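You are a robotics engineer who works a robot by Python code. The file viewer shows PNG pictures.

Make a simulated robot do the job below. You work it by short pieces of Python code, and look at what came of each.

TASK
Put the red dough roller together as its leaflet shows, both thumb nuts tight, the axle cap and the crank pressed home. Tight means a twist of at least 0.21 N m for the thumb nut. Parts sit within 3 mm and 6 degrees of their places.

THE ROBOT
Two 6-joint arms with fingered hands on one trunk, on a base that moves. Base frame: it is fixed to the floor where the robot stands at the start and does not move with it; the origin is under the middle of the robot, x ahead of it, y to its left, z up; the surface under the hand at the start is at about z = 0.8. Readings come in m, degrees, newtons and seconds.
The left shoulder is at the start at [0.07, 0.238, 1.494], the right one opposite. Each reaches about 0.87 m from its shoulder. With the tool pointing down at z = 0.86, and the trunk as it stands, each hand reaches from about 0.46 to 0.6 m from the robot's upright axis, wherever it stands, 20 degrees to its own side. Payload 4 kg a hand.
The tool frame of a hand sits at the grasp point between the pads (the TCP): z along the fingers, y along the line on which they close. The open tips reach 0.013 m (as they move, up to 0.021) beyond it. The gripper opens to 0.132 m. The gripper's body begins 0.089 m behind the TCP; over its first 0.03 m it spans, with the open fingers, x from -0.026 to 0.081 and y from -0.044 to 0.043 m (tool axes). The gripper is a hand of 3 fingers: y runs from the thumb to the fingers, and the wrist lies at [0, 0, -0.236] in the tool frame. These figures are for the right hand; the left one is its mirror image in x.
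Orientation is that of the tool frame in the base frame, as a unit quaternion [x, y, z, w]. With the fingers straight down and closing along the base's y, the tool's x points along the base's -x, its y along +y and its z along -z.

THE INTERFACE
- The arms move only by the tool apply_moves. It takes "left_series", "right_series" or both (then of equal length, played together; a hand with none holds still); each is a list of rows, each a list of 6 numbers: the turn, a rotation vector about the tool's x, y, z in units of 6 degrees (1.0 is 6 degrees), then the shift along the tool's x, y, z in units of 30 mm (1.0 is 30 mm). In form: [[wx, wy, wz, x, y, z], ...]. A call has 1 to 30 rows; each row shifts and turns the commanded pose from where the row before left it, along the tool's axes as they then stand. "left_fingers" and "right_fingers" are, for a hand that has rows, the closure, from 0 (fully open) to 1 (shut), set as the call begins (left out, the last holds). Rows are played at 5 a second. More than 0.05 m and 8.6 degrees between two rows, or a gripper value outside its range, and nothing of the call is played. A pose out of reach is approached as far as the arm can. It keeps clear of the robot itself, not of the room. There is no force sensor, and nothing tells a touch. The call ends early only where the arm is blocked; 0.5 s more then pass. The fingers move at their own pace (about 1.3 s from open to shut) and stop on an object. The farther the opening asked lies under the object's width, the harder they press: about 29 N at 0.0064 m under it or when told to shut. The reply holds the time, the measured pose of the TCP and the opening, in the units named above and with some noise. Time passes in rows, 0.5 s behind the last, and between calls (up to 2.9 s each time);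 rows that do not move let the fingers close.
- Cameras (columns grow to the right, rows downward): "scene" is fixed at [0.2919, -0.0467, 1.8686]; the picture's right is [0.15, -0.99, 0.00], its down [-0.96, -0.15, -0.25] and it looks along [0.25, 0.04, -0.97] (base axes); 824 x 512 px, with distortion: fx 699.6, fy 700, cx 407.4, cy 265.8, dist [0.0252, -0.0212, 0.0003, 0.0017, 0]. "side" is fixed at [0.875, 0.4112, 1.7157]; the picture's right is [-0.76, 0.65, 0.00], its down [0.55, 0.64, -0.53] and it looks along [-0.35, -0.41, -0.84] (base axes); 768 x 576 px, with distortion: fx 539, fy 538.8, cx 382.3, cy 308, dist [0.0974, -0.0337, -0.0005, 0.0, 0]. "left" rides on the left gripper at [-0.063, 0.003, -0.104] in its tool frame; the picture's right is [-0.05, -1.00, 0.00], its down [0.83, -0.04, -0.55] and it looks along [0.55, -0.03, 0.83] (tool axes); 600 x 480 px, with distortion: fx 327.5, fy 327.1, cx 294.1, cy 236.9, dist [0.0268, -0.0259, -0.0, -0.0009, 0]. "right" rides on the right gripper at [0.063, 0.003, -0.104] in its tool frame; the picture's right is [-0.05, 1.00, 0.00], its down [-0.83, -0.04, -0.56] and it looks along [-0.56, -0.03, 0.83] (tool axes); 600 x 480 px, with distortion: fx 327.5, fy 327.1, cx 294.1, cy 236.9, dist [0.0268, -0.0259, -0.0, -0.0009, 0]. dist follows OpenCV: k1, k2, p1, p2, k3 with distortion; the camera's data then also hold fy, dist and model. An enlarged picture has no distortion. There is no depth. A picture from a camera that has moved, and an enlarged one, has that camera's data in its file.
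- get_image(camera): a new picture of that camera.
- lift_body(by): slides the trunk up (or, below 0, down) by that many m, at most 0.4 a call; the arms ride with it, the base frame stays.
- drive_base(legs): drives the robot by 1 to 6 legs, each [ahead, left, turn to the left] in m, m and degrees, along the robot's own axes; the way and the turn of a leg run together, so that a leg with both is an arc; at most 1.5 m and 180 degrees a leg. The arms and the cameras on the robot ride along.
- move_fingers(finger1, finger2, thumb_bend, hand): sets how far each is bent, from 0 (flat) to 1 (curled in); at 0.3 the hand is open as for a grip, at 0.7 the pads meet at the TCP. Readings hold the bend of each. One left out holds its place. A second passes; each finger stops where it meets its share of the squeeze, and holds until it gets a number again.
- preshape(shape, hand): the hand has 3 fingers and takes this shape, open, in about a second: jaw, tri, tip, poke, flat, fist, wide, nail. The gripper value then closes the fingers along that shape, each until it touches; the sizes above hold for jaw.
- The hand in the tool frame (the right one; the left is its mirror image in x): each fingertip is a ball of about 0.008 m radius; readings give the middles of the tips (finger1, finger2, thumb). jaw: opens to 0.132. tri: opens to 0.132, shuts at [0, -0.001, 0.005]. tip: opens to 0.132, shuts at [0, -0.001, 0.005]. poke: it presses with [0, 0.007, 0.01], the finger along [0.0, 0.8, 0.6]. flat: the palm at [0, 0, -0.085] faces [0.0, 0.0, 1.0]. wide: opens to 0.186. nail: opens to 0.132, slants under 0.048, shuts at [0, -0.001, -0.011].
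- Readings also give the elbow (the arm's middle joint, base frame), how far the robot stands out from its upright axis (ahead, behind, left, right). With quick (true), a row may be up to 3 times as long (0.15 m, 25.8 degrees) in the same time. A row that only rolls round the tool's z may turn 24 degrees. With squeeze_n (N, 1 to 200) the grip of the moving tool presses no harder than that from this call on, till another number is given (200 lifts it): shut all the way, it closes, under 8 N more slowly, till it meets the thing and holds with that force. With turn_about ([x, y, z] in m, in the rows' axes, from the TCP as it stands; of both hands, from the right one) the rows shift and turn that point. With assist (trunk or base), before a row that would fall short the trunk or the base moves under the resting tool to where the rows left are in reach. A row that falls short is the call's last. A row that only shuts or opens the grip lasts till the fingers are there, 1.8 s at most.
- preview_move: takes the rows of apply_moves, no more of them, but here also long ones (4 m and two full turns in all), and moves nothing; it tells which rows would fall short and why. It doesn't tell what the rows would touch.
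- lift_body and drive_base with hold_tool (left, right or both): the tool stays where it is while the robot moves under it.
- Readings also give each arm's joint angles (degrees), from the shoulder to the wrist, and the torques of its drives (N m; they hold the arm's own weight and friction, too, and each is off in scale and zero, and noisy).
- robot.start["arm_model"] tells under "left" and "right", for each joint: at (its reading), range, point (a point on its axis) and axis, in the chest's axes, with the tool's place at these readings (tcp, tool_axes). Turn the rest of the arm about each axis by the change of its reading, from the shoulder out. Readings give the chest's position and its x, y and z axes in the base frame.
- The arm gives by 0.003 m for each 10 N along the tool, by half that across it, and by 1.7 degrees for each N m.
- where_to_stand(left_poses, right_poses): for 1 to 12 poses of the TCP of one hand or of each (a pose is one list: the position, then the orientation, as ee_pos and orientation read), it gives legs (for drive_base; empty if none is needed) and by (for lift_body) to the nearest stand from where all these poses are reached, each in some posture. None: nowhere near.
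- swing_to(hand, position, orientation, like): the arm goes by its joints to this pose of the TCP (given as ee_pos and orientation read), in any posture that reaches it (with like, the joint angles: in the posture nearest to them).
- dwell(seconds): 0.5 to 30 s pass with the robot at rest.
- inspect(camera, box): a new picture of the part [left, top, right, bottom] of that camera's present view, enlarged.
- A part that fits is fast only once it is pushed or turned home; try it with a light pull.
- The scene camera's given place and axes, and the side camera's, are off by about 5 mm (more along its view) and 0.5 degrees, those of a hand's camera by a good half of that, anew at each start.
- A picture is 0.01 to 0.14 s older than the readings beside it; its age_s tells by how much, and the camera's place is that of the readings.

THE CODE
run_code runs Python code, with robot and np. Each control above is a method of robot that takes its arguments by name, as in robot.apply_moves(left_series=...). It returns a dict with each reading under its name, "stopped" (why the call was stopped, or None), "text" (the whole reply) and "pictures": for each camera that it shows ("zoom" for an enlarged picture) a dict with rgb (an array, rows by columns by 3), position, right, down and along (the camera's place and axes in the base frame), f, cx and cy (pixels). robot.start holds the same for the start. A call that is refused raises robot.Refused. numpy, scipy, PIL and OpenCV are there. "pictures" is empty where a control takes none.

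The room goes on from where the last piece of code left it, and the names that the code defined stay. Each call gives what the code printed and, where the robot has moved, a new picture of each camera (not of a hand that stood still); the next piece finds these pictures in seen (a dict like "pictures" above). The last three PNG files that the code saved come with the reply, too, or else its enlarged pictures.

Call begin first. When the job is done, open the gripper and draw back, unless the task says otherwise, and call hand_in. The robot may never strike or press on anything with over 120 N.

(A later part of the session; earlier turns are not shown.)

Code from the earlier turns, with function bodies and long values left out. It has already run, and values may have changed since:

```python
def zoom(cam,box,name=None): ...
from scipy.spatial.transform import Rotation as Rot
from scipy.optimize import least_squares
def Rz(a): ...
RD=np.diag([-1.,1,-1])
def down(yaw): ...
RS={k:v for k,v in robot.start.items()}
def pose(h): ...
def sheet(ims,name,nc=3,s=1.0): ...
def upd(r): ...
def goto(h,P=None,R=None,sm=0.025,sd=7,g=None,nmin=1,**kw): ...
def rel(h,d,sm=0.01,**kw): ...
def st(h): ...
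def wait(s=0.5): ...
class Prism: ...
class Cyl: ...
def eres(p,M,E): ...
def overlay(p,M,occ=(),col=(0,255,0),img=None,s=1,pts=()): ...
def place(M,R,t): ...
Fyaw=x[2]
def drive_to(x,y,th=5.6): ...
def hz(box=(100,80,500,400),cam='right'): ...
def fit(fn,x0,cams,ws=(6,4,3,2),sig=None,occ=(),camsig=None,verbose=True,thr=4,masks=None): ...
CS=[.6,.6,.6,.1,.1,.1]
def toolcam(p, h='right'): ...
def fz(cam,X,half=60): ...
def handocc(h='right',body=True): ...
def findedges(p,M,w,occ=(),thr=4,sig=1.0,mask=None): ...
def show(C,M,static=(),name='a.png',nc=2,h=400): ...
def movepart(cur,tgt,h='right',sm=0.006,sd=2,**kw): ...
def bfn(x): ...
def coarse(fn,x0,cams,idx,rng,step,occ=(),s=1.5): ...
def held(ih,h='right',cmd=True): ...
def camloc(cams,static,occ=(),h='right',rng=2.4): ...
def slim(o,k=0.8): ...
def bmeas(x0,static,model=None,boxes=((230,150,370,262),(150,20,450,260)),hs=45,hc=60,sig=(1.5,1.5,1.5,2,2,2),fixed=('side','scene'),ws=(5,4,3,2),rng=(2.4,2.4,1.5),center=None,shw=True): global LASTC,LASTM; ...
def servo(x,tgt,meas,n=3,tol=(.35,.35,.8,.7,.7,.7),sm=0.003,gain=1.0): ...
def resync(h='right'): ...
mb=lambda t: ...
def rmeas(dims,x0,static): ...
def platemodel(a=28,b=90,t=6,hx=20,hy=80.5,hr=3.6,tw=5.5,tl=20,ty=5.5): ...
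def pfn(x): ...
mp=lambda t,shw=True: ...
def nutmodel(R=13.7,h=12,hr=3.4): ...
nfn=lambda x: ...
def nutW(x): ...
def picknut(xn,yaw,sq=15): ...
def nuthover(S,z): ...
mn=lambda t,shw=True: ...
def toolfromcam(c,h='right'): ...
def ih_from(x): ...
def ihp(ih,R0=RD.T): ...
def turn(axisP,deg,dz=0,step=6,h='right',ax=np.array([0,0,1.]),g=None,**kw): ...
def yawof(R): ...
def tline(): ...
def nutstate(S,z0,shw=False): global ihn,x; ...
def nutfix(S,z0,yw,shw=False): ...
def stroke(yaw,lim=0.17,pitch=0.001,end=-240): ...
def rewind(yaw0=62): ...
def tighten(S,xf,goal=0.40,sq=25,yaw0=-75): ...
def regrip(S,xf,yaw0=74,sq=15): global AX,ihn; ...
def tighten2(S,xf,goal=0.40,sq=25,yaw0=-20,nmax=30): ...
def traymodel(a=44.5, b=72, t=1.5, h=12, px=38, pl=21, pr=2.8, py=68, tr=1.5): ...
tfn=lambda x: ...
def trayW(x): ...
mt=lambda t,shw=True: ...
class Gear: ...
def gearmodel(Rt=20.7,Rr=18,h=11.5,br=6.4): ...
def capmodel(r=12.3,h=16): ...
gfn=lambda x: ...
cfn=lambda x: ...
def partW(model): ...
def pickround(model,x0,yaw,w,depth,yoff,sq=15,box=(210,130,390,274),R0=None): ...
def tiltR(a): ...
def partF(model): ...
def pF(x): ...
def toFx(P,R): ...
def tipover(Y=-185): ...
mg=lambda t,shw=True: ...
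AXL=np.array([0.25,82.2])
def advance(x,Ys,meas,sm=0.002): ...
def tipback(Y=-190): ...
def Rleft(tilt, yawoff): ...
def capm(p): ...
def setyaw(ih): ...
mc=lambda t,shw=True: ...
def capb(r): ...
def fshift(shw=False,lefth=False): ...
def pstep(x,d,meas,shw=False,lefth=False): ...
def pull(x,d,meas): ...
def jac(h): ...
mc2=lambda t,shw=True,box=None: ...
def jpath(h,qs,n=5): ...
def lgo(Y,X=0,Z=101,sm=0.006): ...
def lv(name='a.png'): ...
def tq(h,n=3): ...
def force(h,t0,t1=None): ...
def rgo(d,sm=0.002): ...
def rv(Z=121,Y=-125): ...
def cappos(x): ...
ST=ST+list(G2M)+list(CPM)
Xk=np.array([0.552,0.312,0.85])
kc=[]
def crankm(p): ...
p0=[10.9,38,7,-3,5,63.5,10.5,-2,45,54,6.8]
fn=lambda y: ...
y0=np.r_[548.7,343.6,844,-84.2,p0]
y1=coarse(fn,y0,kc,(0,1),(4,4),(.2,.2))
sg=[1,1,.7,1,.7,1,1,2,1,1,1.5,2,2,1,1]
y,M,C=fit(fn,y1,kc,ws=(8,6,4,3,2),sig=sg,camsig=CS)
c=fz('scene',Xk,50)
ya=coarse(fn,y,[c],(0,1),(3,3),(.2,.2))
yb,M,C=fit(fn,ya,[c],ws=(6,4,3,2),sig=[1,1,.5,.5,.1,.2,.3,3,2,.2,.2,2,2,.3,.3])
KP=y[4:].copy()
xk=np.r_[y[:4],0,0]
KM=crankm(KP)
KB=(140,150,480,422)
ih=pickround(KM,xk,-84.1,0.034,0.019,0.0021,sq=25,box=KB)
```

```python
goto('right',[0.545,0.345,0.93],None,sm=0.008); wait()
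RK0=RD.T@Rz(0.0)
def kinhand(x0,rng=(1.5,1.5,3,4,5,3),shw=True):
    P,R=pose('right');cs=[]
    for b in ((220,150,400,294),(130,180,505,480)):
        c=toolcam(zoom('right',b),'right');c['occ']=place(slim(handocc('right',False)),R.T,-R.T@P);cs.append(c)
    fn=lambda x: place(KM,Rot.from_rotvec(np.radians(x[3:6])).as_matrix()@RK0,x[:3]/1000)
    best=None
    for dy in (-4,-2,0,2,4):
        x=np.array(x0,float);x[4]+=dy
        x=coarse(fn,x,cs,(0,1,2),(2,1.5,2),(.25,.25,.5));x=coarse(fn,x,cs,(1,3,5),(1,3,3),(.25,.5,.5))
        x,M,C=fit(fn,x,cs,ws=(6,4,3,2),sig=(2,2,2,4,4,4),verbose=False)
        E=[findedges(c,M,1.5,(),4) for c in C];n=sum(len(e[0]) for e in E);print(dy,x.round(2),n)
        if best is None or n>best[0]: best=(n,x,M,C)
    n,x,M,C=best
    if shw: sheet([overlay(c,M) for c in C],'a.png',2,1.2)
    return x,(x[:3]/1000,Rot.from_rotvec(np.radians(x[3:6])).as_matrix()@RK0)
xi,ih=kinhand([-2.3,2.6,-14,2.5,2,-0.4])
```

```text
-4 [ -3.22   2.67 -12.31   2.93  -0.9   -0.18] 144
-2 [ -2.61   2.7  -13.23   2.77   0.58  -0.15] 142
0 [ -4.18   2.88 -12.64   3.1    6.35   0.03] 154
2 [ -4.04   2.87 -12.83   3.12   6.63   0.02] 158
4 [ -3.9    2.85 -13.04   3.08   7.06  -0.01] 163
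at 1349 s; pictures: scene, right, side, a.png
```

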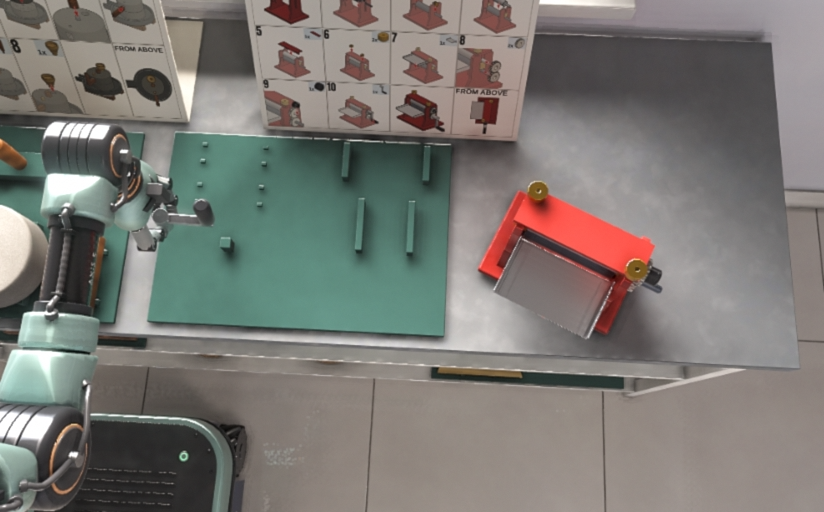

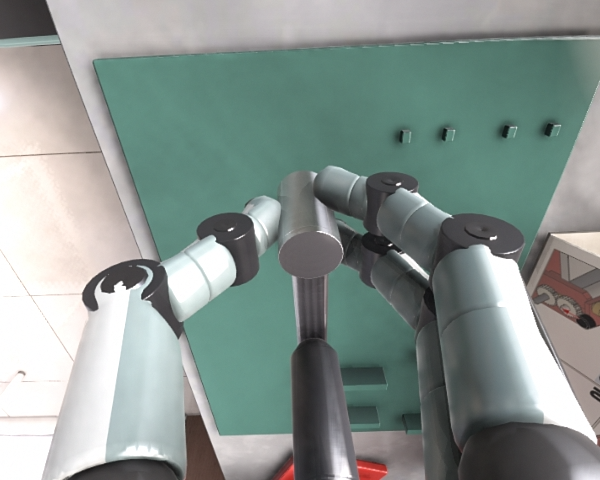

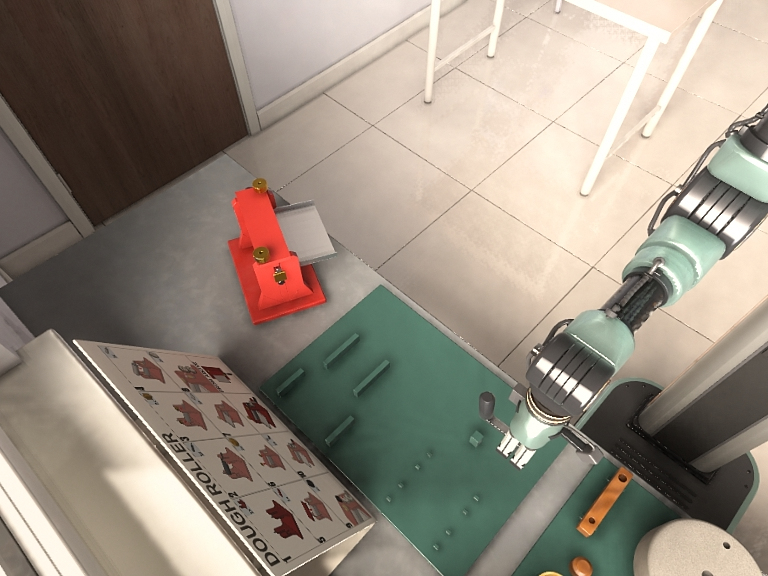

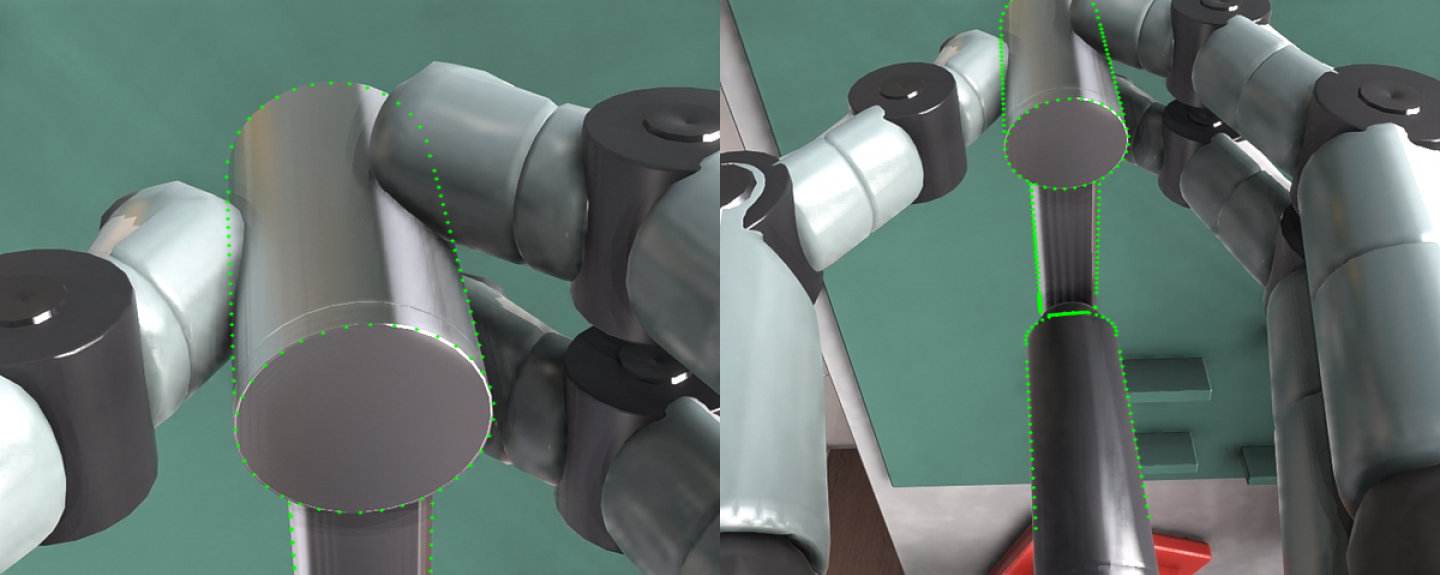

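```python
def kjoint(xi,shw=True,dys=(-4,0,4,8)):
    P,R=pose('right');cs=[]
    for b in ((220,150,400,294),(130,180,505,480)):
        c=hz(b);c['occ']=slim(handocc('right',False));c['hand']='right';cs.append(c)
    Xc=P+R@[-0.04,0,-0.02]
    for n,hf in (('scene',55),('side',45)):
        c=fz(n,Xc,hf);c['occ']=slim(handocc('right'));cs.append(c)
    def model(x):
        Ri=Rot.from_rotvec(np.radians(x[3:6])).as_matrix()@RK0;return place(KM,R@Ri,P+R@x[:3]/1000)
    best=None
    for dy in dys:
        x=np.r_[xi[:4],dy,xi[5]];x=coarse(model,x,cs[:2],(0,1,2),(2,1.5,2),(.25,.25,.5))
        d=coarse(lambda d: place(model(x),np.eye(3),d/1000),np.zeros(3),cs[2:],(0,1,2),(4,4,4),(.4,.4,.8))
        y=np.r_[x,d];y0=y.copy();sg=np.array([2,2,2,4,4,4,2,2,2.])
        Ms=lambda y:[model(y[:6])]*2+[place(model(y[:6]),np.eye(3),y[6:]/1000)]*2
        for w in (8,6,4,3,2):
            E=[findedges(c,M,w,(),4) for c,M in zip(cs,Ms(y))]
            def res(y):
                a=np.concatenate([eres(c,M,e) for c,M,e in zip(cs,Ms(y),E) if len(e[0])])/2;k=max(.3,(w/6)**2)
                return np.r_[np.sign(a)*np.sqrt(k*np.log1p(a*a/k)),(y-np.r_[y0[:6],0,0,0])/sg]
            y=least_squares(res,y,x_scale=sg,max_nfev=8).x
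        n=[len(findedges(c,M,1.5,(),4)[0]) for c,M in zip(cs,Ms(y))];print(dy,y.round(2),n)
        if best is None or sum(n)>best[0]: best=(sum(n),y,Ms(y))
    n,y,MM=best
    if shw: sheet([overlay(c,M) for c,M in zip(cs,MM)],'a.png',2,0.85)
    return y[:6],(y[:3]/1000,Rot.from_rotvec(np.radians(y[3:6])).as_matrix()@RK0)
xi,ih=kjoint(xi)
```

```text
-4 [ -3.69   3.93 -12.26   3.16  -3.22   0.34   2.68   0.67  -2.65] [38, 98, 58, 26]
0 [ -4.32   3.73 -12.51   2.93   1.73  -0.06   1.94  -0.57   1.74] [40, 93, 71, 37]
4 [ -4.5    3.77 -12.96   3.32   5.77  -0.07   1.26  -0.37   2.35] [49, 109, 88, 39]
8 [ -3.24   3.87 -14.65   2.92   7.13   0.08   1.45  -1.56   0.53] [54, 111, 98, 37]
at 1349 s; pictures: a.png
```

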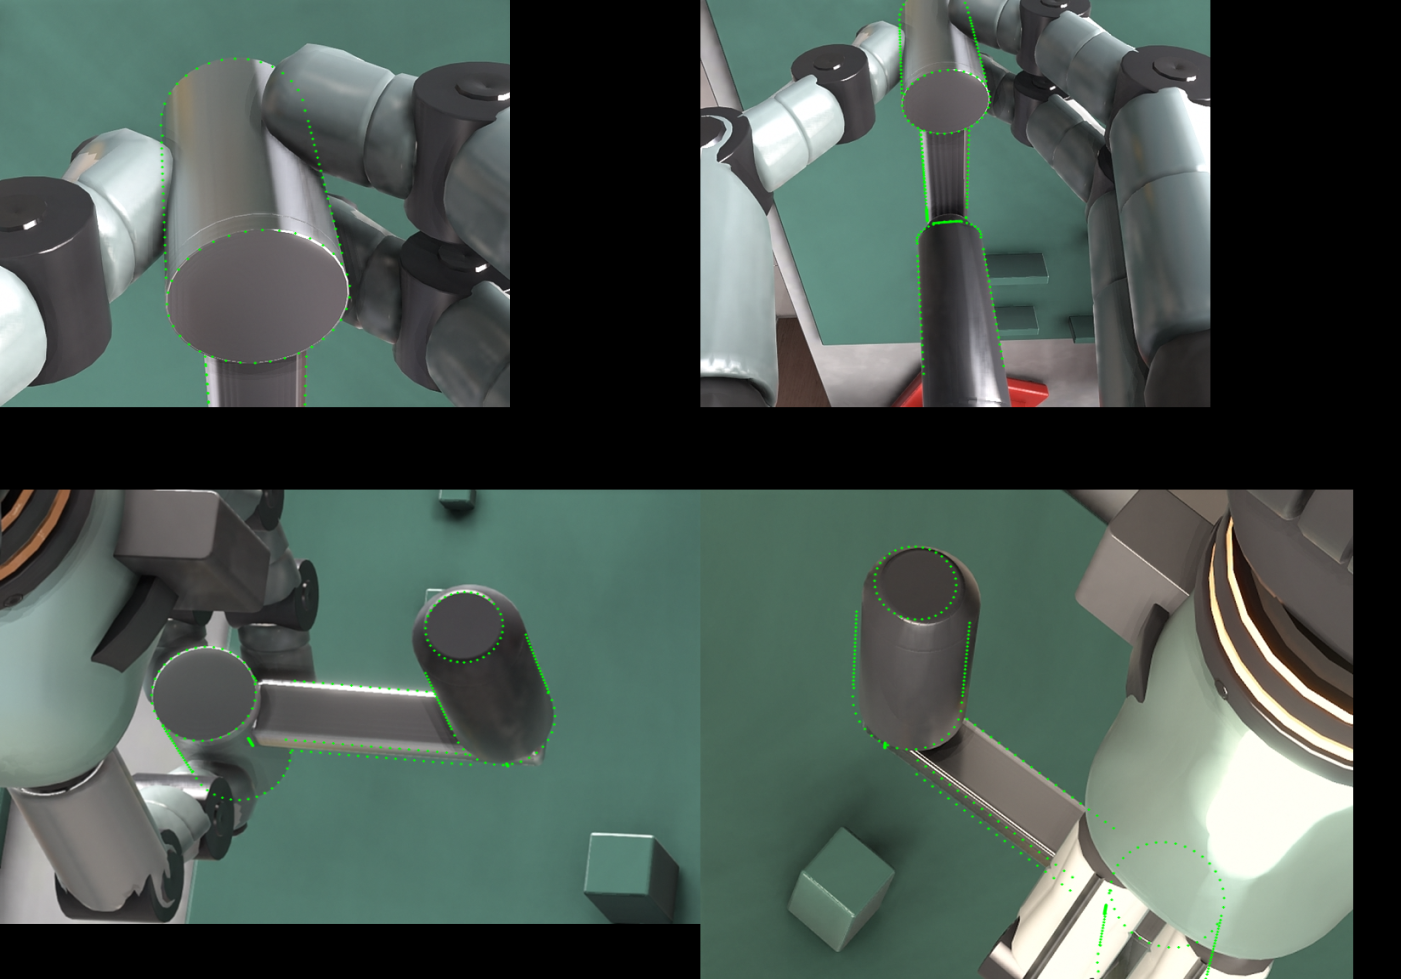

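```python
goto('right',[0.52,0.335,1.03],down(-109),sm=0.01,sd=4)
drive_to(0.06,-0.27); wait(); resync(); st('right')
tipover(Y=-195)
r=upd(robot.drive_base(legs=[[0.075,0,0]],hold_tool='right')); print(RS['robot x, y, heading'],r['stopped']); wait(); resync(); st('right'); resync('left')
xi,ih=kjoint(xi,dys=(0,4,7,10)); print(toFx(*held(ih)).round(1))
```

```text
base [0.0601, -0.2724, 5.7]
right P [ 0.5375 -0.4905  1.0303] eul [-108.6    0.2    0.1] dev [-0.2  0.1 -0.3] [0. 0. 0.] w 0.0121 q [8.7, 4.9, 0.0, 103.6, 5.3, -112.0, 25.4] tq [7.42, 2.55, 0.6, 4.14, 0.06, 0.05, -0.05]
chest [0.0621, -0.2752, 1.3533]
[0.1336, -0.268, 5.6] None
right P [ 0.5475 -0.4252  0.9401] eul [-88.3  89.7  20.9] dev [-0.9  0.9 -0.5] [0. 0. 0.] w 0.0113 q [-18.5, 28.7, 0.0, 87.8, 127.5, -67.7, -22.1] tq [2.38, 7.7, 0.42, 3.64, 0.99, -0.22, 0.01]
0 [ -1.37   4.53 -14.42   2.03   0.33   0.49  -1.24  -2.19  -2.34] [36, 106, 52, 82]
4 [ -1.95   4.47 -14.71   1.53   5.44   0.35  -1.12  -1.57  -2.14] [53, 111, 82, 111]
7 [ -1.96   4.47 -14.7    1.53   5.46   0.35  -1.12  -1.58  -2.13] [53, 111, 82, 111]
10 [ -2.15   4.48 -14.58   1.57   6.04   0.35  -1.12  -1.56  -2.11] [53, 112, 75, 108]
[   5.4 -210.   138.7   -0.3    5.2   -1.3]
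at 1372 s; pictures: scene, right, left, side, a.png
```

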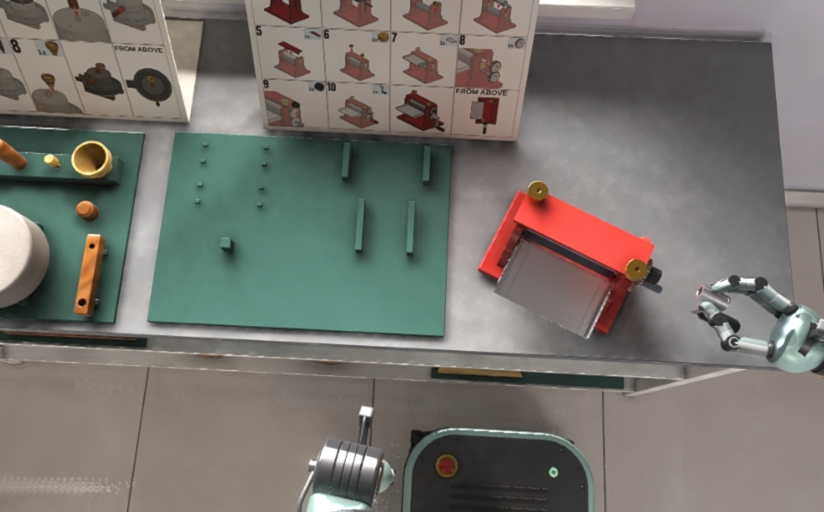

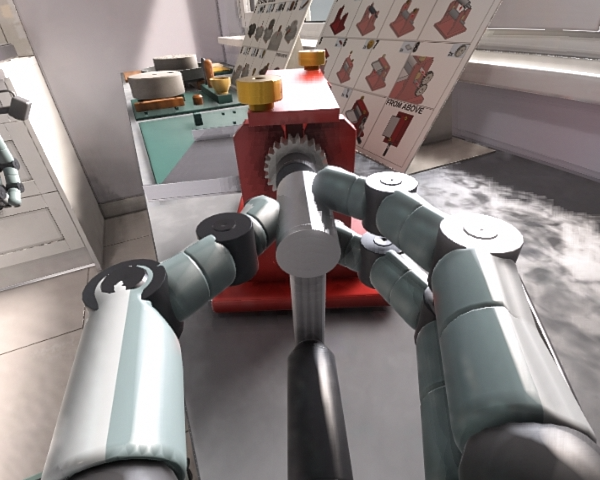

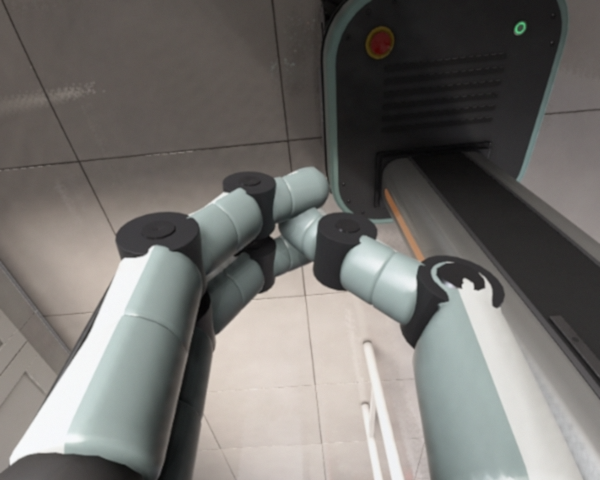

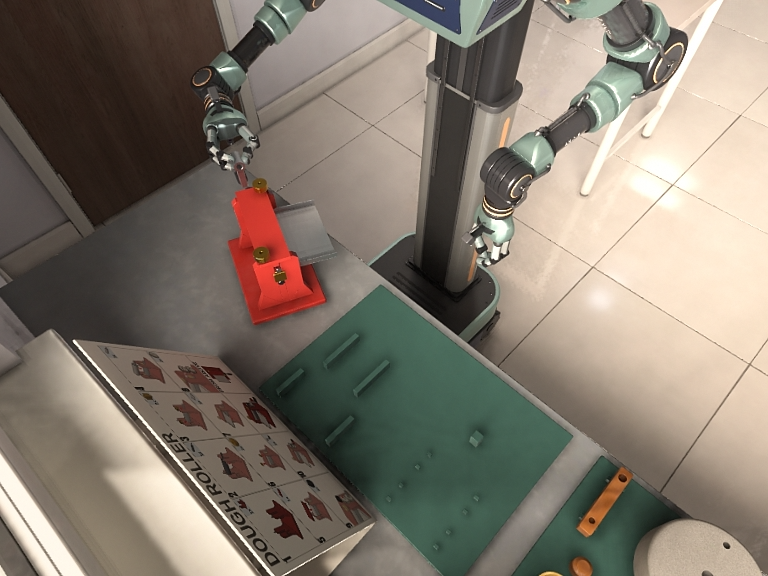

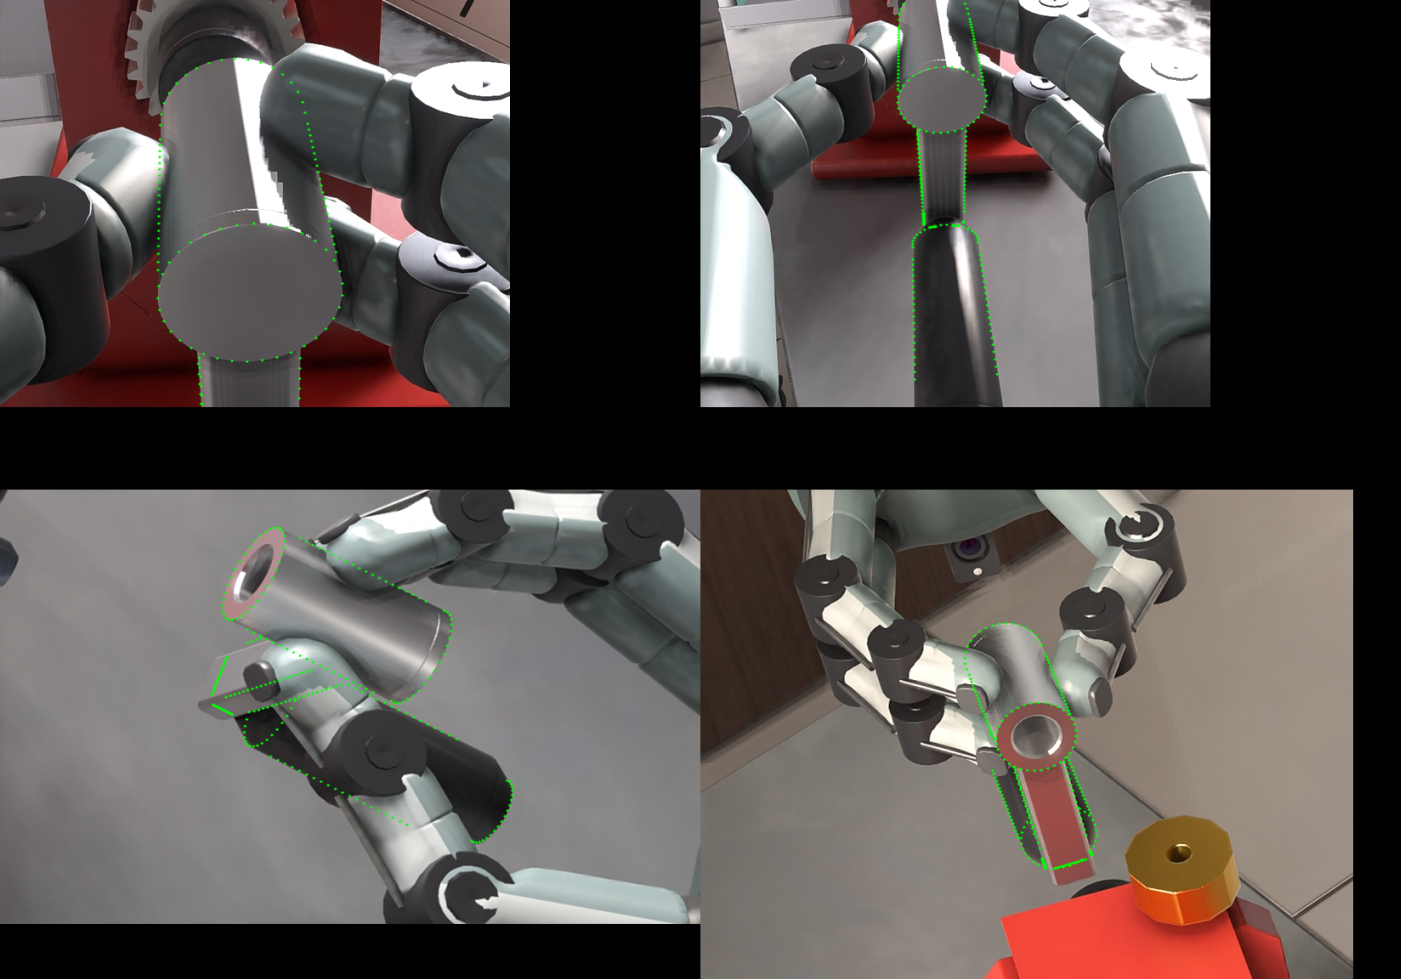

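```python
def crankm2(p):
    rh,hh,aw,az,at,L,rg,z0,z1,zt,rt=np.array(p)/1000
    return [Cyl([0,0,0],[0,0,-hh],rh,nr=30,ns=10),
            Prism([[0.009,-aw,az-at],[L+0.007,-aw,az-at],[L+0.007,aw,az-at],[0.009,aw,az-at]],[0,0,at],ns=10),
            Cyl([L,0,z0],[L,0,z1],rg,rims=(0,),nr=24,ns=10),Cyl([L,0,zt],[L,0,z1],rt,rims=(0,),sil=False,nr=24),
            Cyl([0,0,-hh],[0,0,-hh+0.0003],0.007,rims=(0,),sil=False,solid=False,nr=24)]
KM=crankm2(KP)
mk=lambda t,shw=True: bmeas(t,ST,KM,boxes=((220,150,400,294),(0,0,600,480)),hs=50,hc=65,sig=(1.5,1.5,1.5,2,2,2),shw=shw,rng=(3,3,3))
t=np.array([AXL[0],-195,92,0,0,0.]);print(AXL)
movepart(held(ih),pF(t),sm=0.006); wait(); st('right'); x=mk(t)
```

```text
[ 0.25 82.2 ]
right P [ 0.5472 -0.41    0.8922] eul [-108.3   84.3    2.1] dev [-1.6  0.1 -0.3] [-0.14  0.28  0.09] w 0.0113 q [-16.8, 23.7, 0.0, 83.4, 118.5, -66.6, -22.8] tq [1.97, 7.41, 0.7, 3.95, 1.0, -0.25, -0.08]
camloc [-1.01 -2.   -2.66 -0.07  0.11  0.14] [38, 538]
n [53, 110, 30, 108] med [0.24, 0.26, 0.44, 0.26] cam [-0.14 -0.07 -0.09 -0.    0.01 -0.01] sd [0.07 0.06 0.1  0.11 0.09 0.15]
part [  -1.41 -196.55   89.68   -0.29    0.27   -0.36]
at 1375 s; pictures: scene, right, side, a.png
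```

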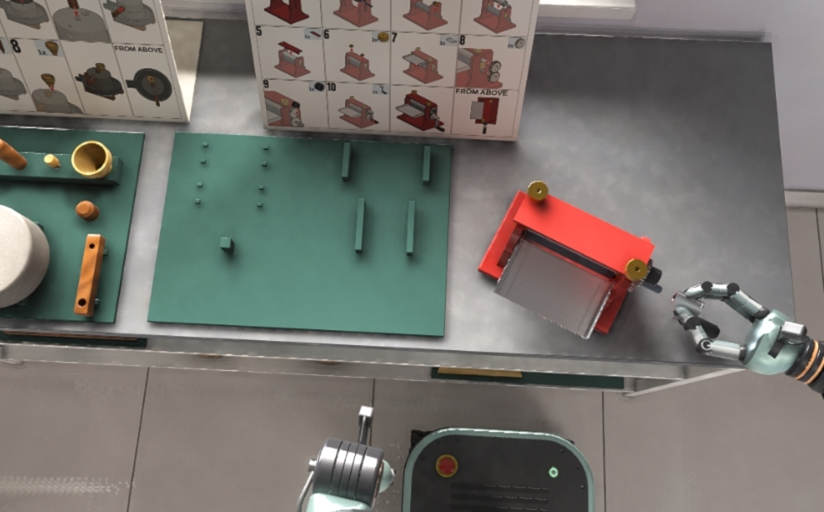

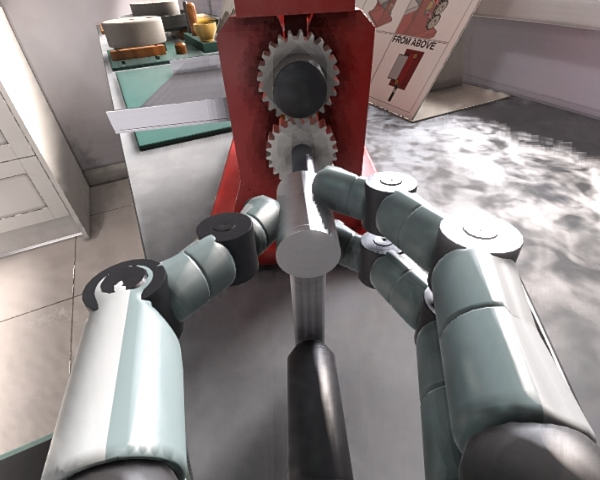

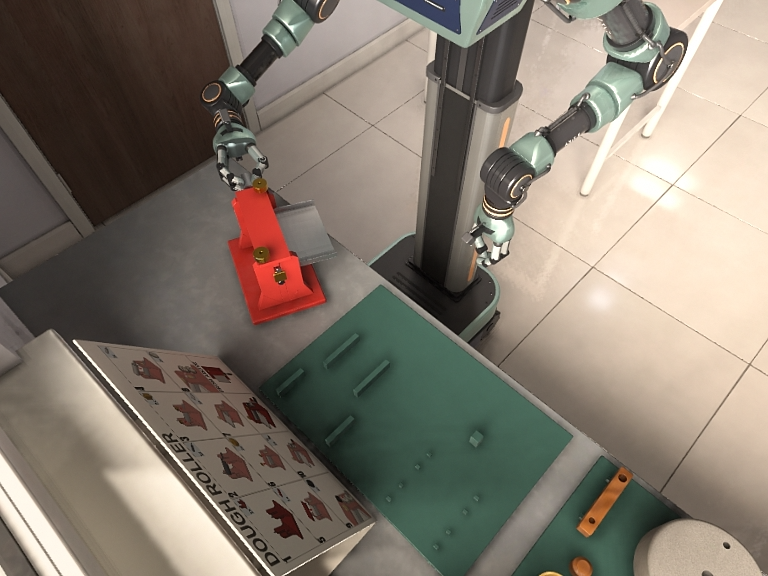

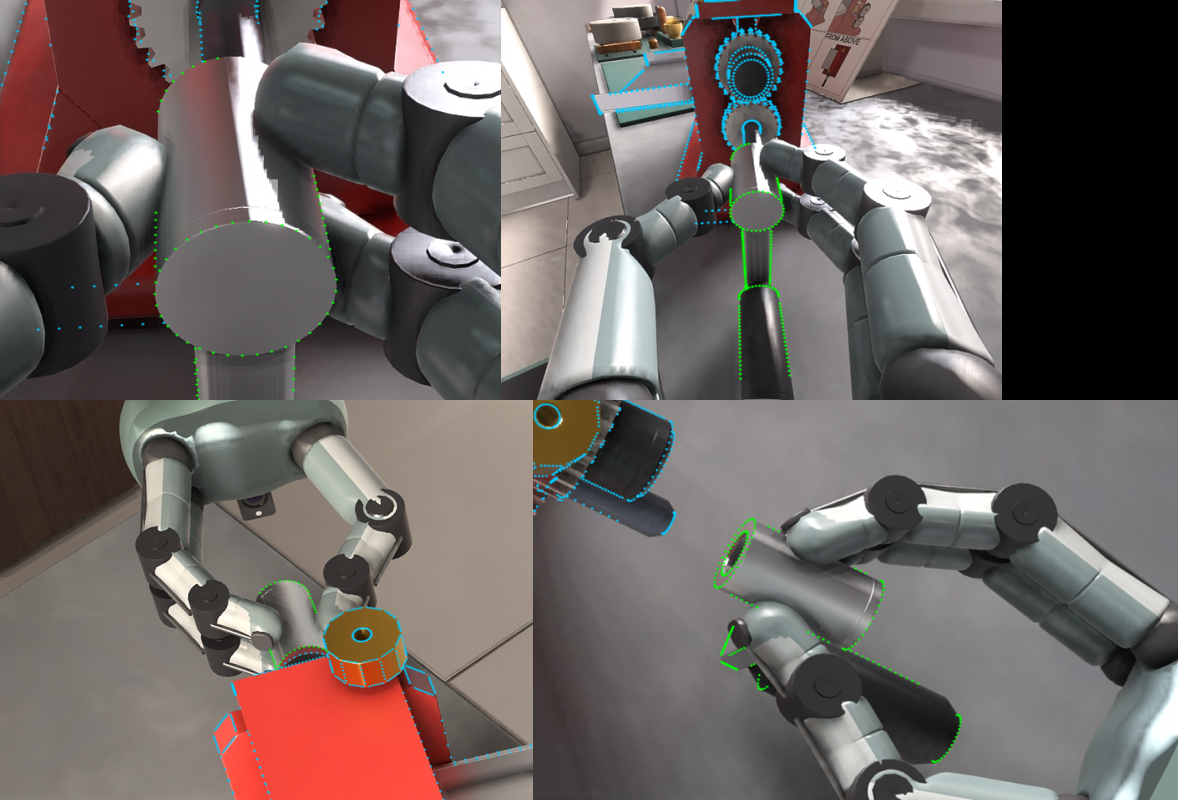

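```python
x=servo(x,[AXL[0],-182,AXL[1]+0.1,0,0,0],mk,n=4,tol=(.35,1.0,.35,1,.7,.7),gain=0.8); st('right')
```

```text
camloc [-0.09 -2.32 -1.44 -0.15  0.04  0.08] [29, 479]
n [53, 112, 14, 114] med [0.24, 0.26, 0.53, 0.25] cam [-0.13 -0.08 -0.04 -0.    0.01 -0.01] sd [0.07 0.06 0.1  0.12 0.09 0.16]
part [   0.12 -181.32   82.32   -0.11   -0.03    0.14]
right P [ 0.5548 -0.3962  0.886 ] eul [-106.2   84.2    4.7] dev [-0.4  0.7  1. ] [ 0.04  0.24 -0.01] w 0.0113 q [-15.3, 21.1, 0.0, 82.2, 115.6, -66.1, -22.6] tq [2.39, 7.0, 0.44, 3.72, 1.04, -0.2, -0.05]
at 1377 s; pictures: scene, right, side, a.png
```

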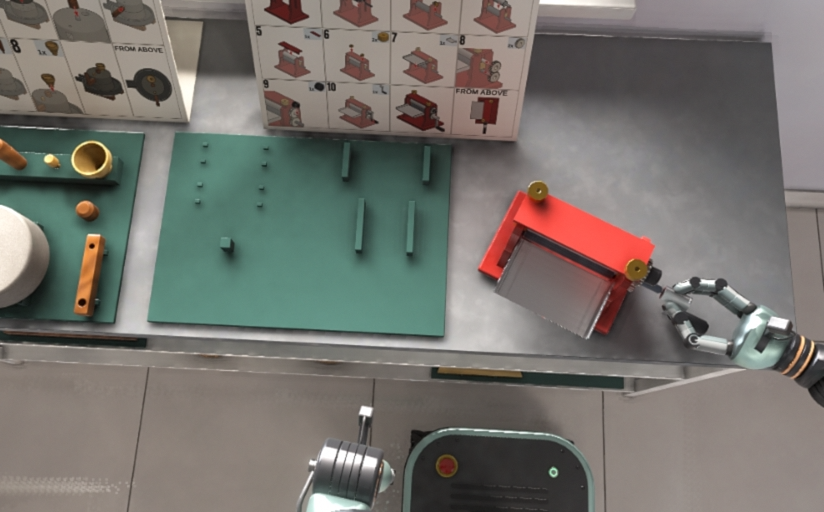

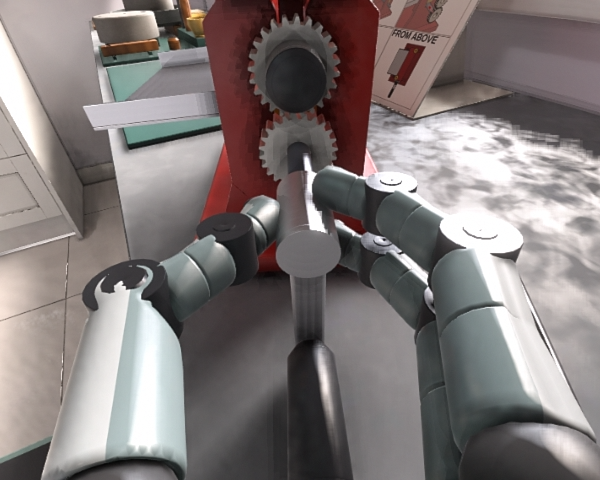

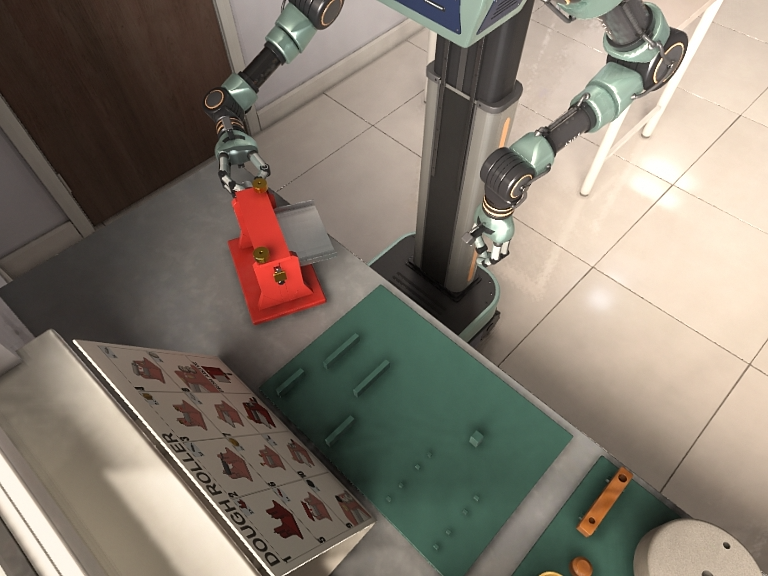

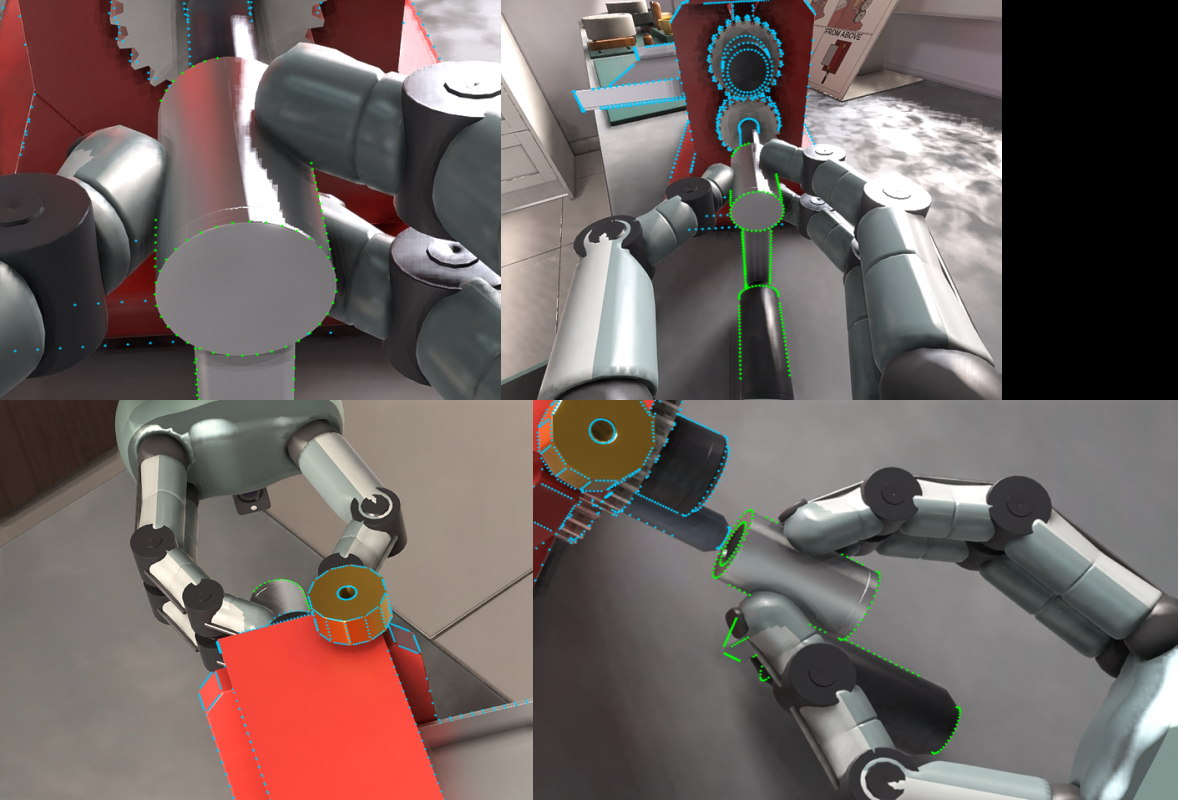

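```python
x=advance(x,(-176,-172,-166,-159,-152,-147),mk)
```

```text
camloc [-0.41 -2.79 -1.27 -0.15  0.06  0.12] [40, 476]
n [54, 112, 14, 110] med [0.5, 0.29, 0.38, 0.24] cam [-0.15 -0.21 -0.02 -0.01  0.01 -0.01] sd [0.07 0.06 0.1  0.12 0.09 0.16]
part [  -0.6  -176.63   82.69   -0.07   -0.04    0.23]
   ih [ -2.74   1.83 -14.03   1.59   5.98   0.49] tq [2.38, 6.41, 0.49, 3.99, 0.97, -0.17, -0.05] dev [-1.9 -0.   0.5]
camloc [-0.14 -2.56 -1.15 -0.12  0.06  0.09] [32, 457]
n [49, 103, 12, 99] med [0.2, 0.26, 0.5, 0.25] cam [-0.1  -0.07 -0.03 -0.    0.01 -0.01] sd [0.07 0.06 0.1  0.13 0.09 0.17]
part [  -0.15 -172.2    81.88   -0.03    0.5     0.44]
   ih [ -3.32   1.78 -13.41   1.39   6.6    0.51] tq [2.13, 5.77, 0.51, 3.91, 0.78, -0.26, -0.04] dev [-1.4  0.5  0.9]
camloc [ 0.07 -1.79 -2.74 -0.13  0.04  0.14] [40, 468]
n [54, 112, 10, 84] med [0.23, 0.25, 0.6, 0.29] cam [-0.13 -0.16 -0.12 -0.01  0.01 -0.01] sd [0.07 0.07 0.1  0.12 0.1  0.17]
part [   0.13 -165.59   82.38   -0.25    0.26    0.15]
   ih [ -3.13   1.85 -13.63   1.62   6.33   0.69] tq [2.47, 6.2, 0.29, 3.81, 0.97, -0.18, -0.11] dev [-1.6  0.2  0.4]
camloc [ 0.93 -3.1  -1.6  -0.01 -0.01  0.17] [29, 454]
n [53, 114, 0, 77] med [0.48, 0.26, None, 0.37] cam [-0.13 -0.18 -0.04  0.    0.01  0.  ] sd [0.08 0.08 0.11 0.13 0.11 0.19]
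part [  -0.01 -159.47   82.62   -0.26    0.22    0.2 ]
   ih [ -2.9    1.87 -13.98   1.54   6.09   0.68] tq [2.33, 4.89, 0.38, 4.04, 1.03, -0.42, -0.05] dev [-1.   1.   1.8]
camloc [ 0.64 -3.02 -1.39 -0.04 -0.01  0.17] [26, 442]
n [52, 111, 0, 74] med [0.25, 0.27, None, 0.4] cam [-0.1  -0.05 -0.03  0.    0.01  0.  ] sd [0.08 0.08 0.11 0.13 0.12 0.19]
part [  -0.2  -152.25   82.22   -0.28    0.32    0.18]
   ih [ -3.4    1.92 -13.29   1.58   6.24   0.81] tq [2.77, 5.18, -0.01, 4.03, 1.01, -0.28, -0.06] dev [-2.6  0.3  0.8]
camloc [ 1.22 -3.49 -1.68 -0.1  -0.06  0.17] [26, 424]
n [53, 110, 0, 55] med [0.34, 0.27, None, 0.5] cam [-0.12 -0.19 -0.04 -0.01  0.    0.01] sd [0.08 0.09 0.12 0.15 0.14 0.19]
part [  -0.18 -147.35   82.33   -0.16    0.43    0.03]
   ih [ -3.13   1.95 -13.72   1.69   6.35   0.66] tq [2.53, 4.6, 0.58, 4.0, 1.09, -0.28, -0.06] dev [-2.9  0.6 -0.1]
at 1386 s; pictures: scene, right, side, a.png
```

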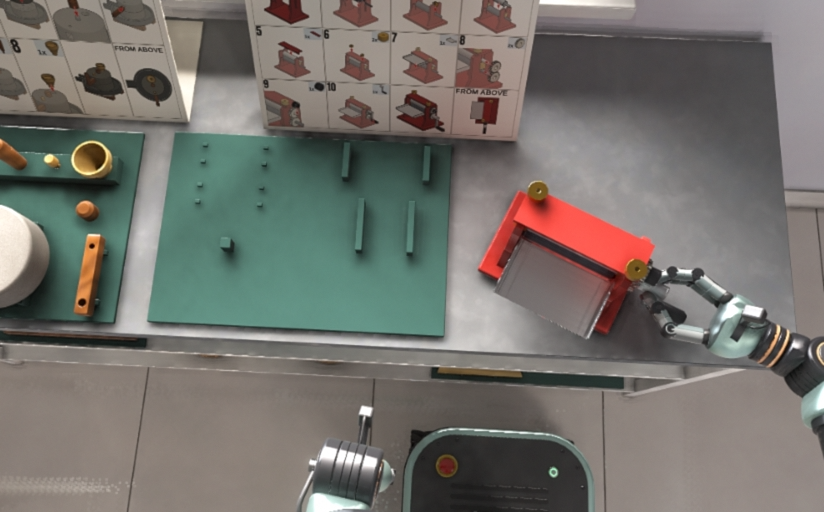

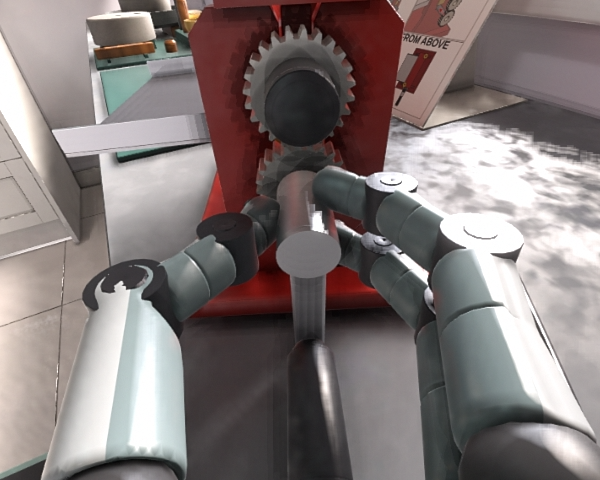

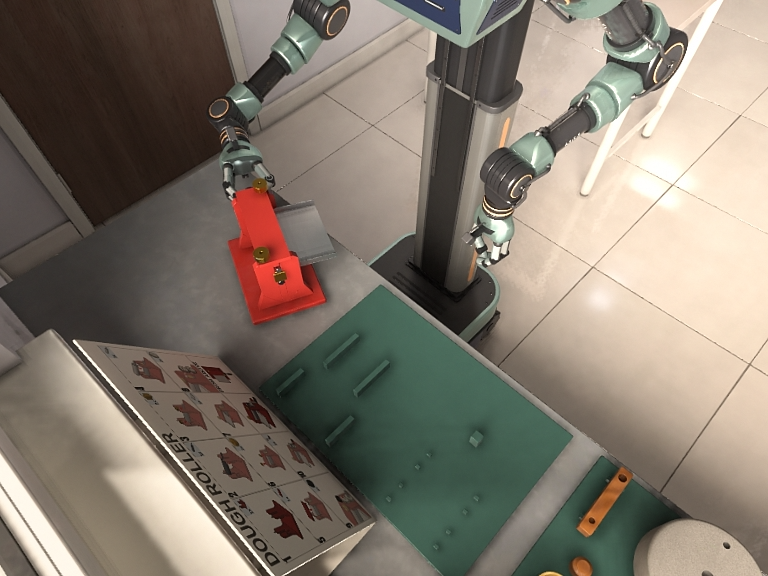

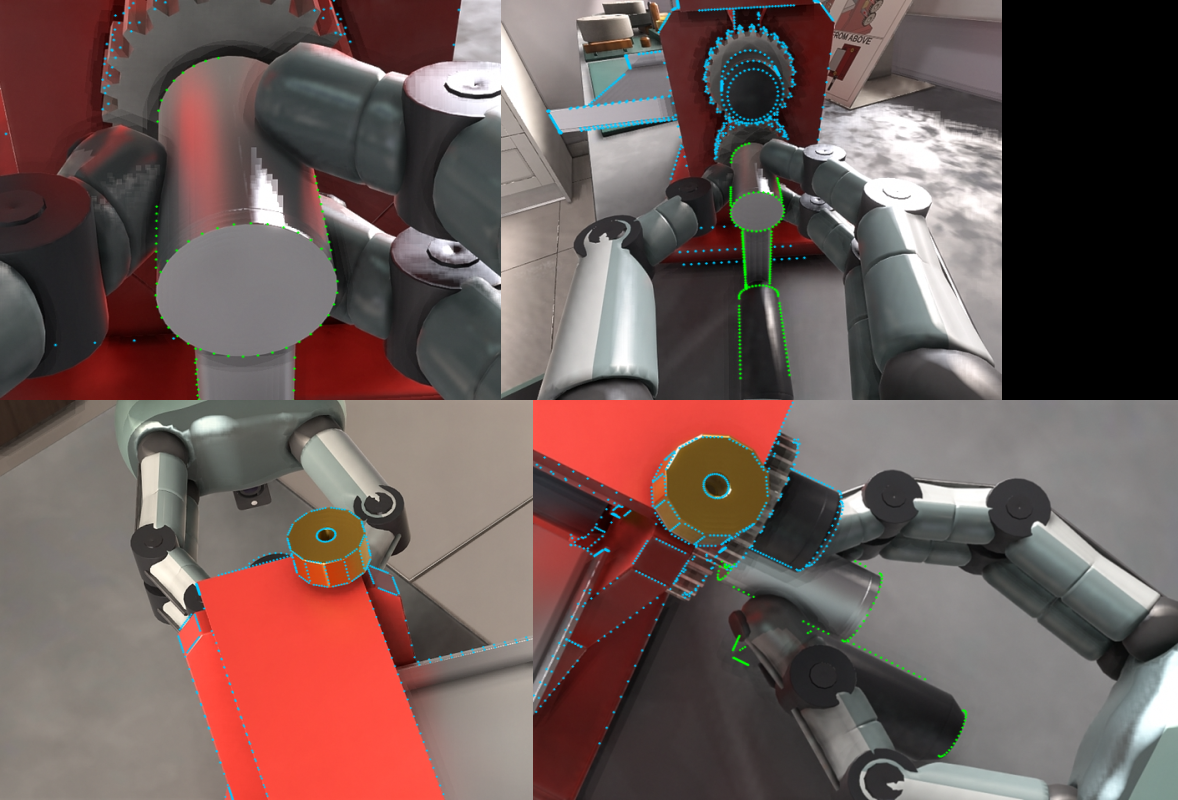

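```python
tr0=tq('right')
for i in range(7):
    rel('right',Rz(Fyaw)@[0,0.002,0],sm=0.001);F=force('right',tr0);t=x.copy();t[1]+=1;x=mk(t,False);print('>>',F,x.round(1))
    if F[1]>8: break
show(LASTC,LASTM,ST); fshift()
```

```text
camloc [-0.16 -2.95 -1.64 -0.12 -0.02  0.17] [23, 428]
n [54, 112, 0, 60] med [0.29, 0.25, None, 0.53] cam [-0.09 -0.03 -0.03 -0.    0.01  0.  ] sd [0.08 0.1  0.11 0.14 0.13 0.19]
part [  -0.24 -145.25   82.12   -0.27    0.63    0.19]
>> [-0.1  0.3  0. ] [  -0.2 -145.2   82.1   -0.3    0.6    0.2]
camloc [ 0.8  -3.21 -1.46 -0.15 -0.03  0.13] [31, 420]
n [54, 109, 0, 37] med [0.26, 0.25, None, 0.38] cam [-0.08 -0.07 -0.01 -0.01  0.    0.  ] sd [0.08 0.11 0.12 0.15 0.14 0.21]
part [  -0.03 -142.52   82.34    0.2     0.53    0.03]
>> [0.5 0.4 0.3] [  -0.  -142.5   82.3    0.2    0.5    0. ]
camloc [ 0.73 -3.28 -1.49 -0.16 -0.03  0.14] [30, 416]
n [53, 109, 0, 34] med [0.26, 0.25, None, 0.31] cam [-0.07 -0.07 -0.01 -0.    0.    0.  ] sd [0.08 0.11 0.12 0.15 0.14 0.21]
part [  -0.02 -142.51   82.35    0.21    0.5    -0.01]
>> [0.6 1.4 0.4] [  -0.  -142.5   82.3    0.2    0.5   -0. ]
camloc [-0.14 -2.55 -2.36 -0.06 -0.05  0.15] [29, 408]
n [53, 113, 0, 43] med [0.24, 0.26, None, 0.51] cam [-0.2  -0.06 -0.07 -0.    0.01  0.  ] sd [0.08 0.11 0.12 0.15 0.14 0.2 ]
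part [  -0.06 -142.27   82.54    0.07   -0.22    0.1 ]
>> [ 0.6  5.9 -0.9] [  -0.1 -142.3   82.5    0.1   -0.2    0.1]
camloc [ 0.74 -3.07 -1.07 -0.11  0.01  0.12] [35, 409]
n [52, 110, 0, 48] med [0.26, 0.26, None, 0.5] cam [-0.09 -0.02 -0.01 -0.    0.01 -0.  ] sd [0.07 0.11 0.12 0.15 0.13 0.19]
part [  -0.16 -142.1    82.47    0.06   -0.23    0.19]
>> [ 0.5  9.9 -1.7] [  -0.2 -142.1   82.5    0.1   -0.2    0.2]
frame shift [ 0.26 -0.06  0.03]
at 1395 s; pictures: scene, right, side, a.png
```

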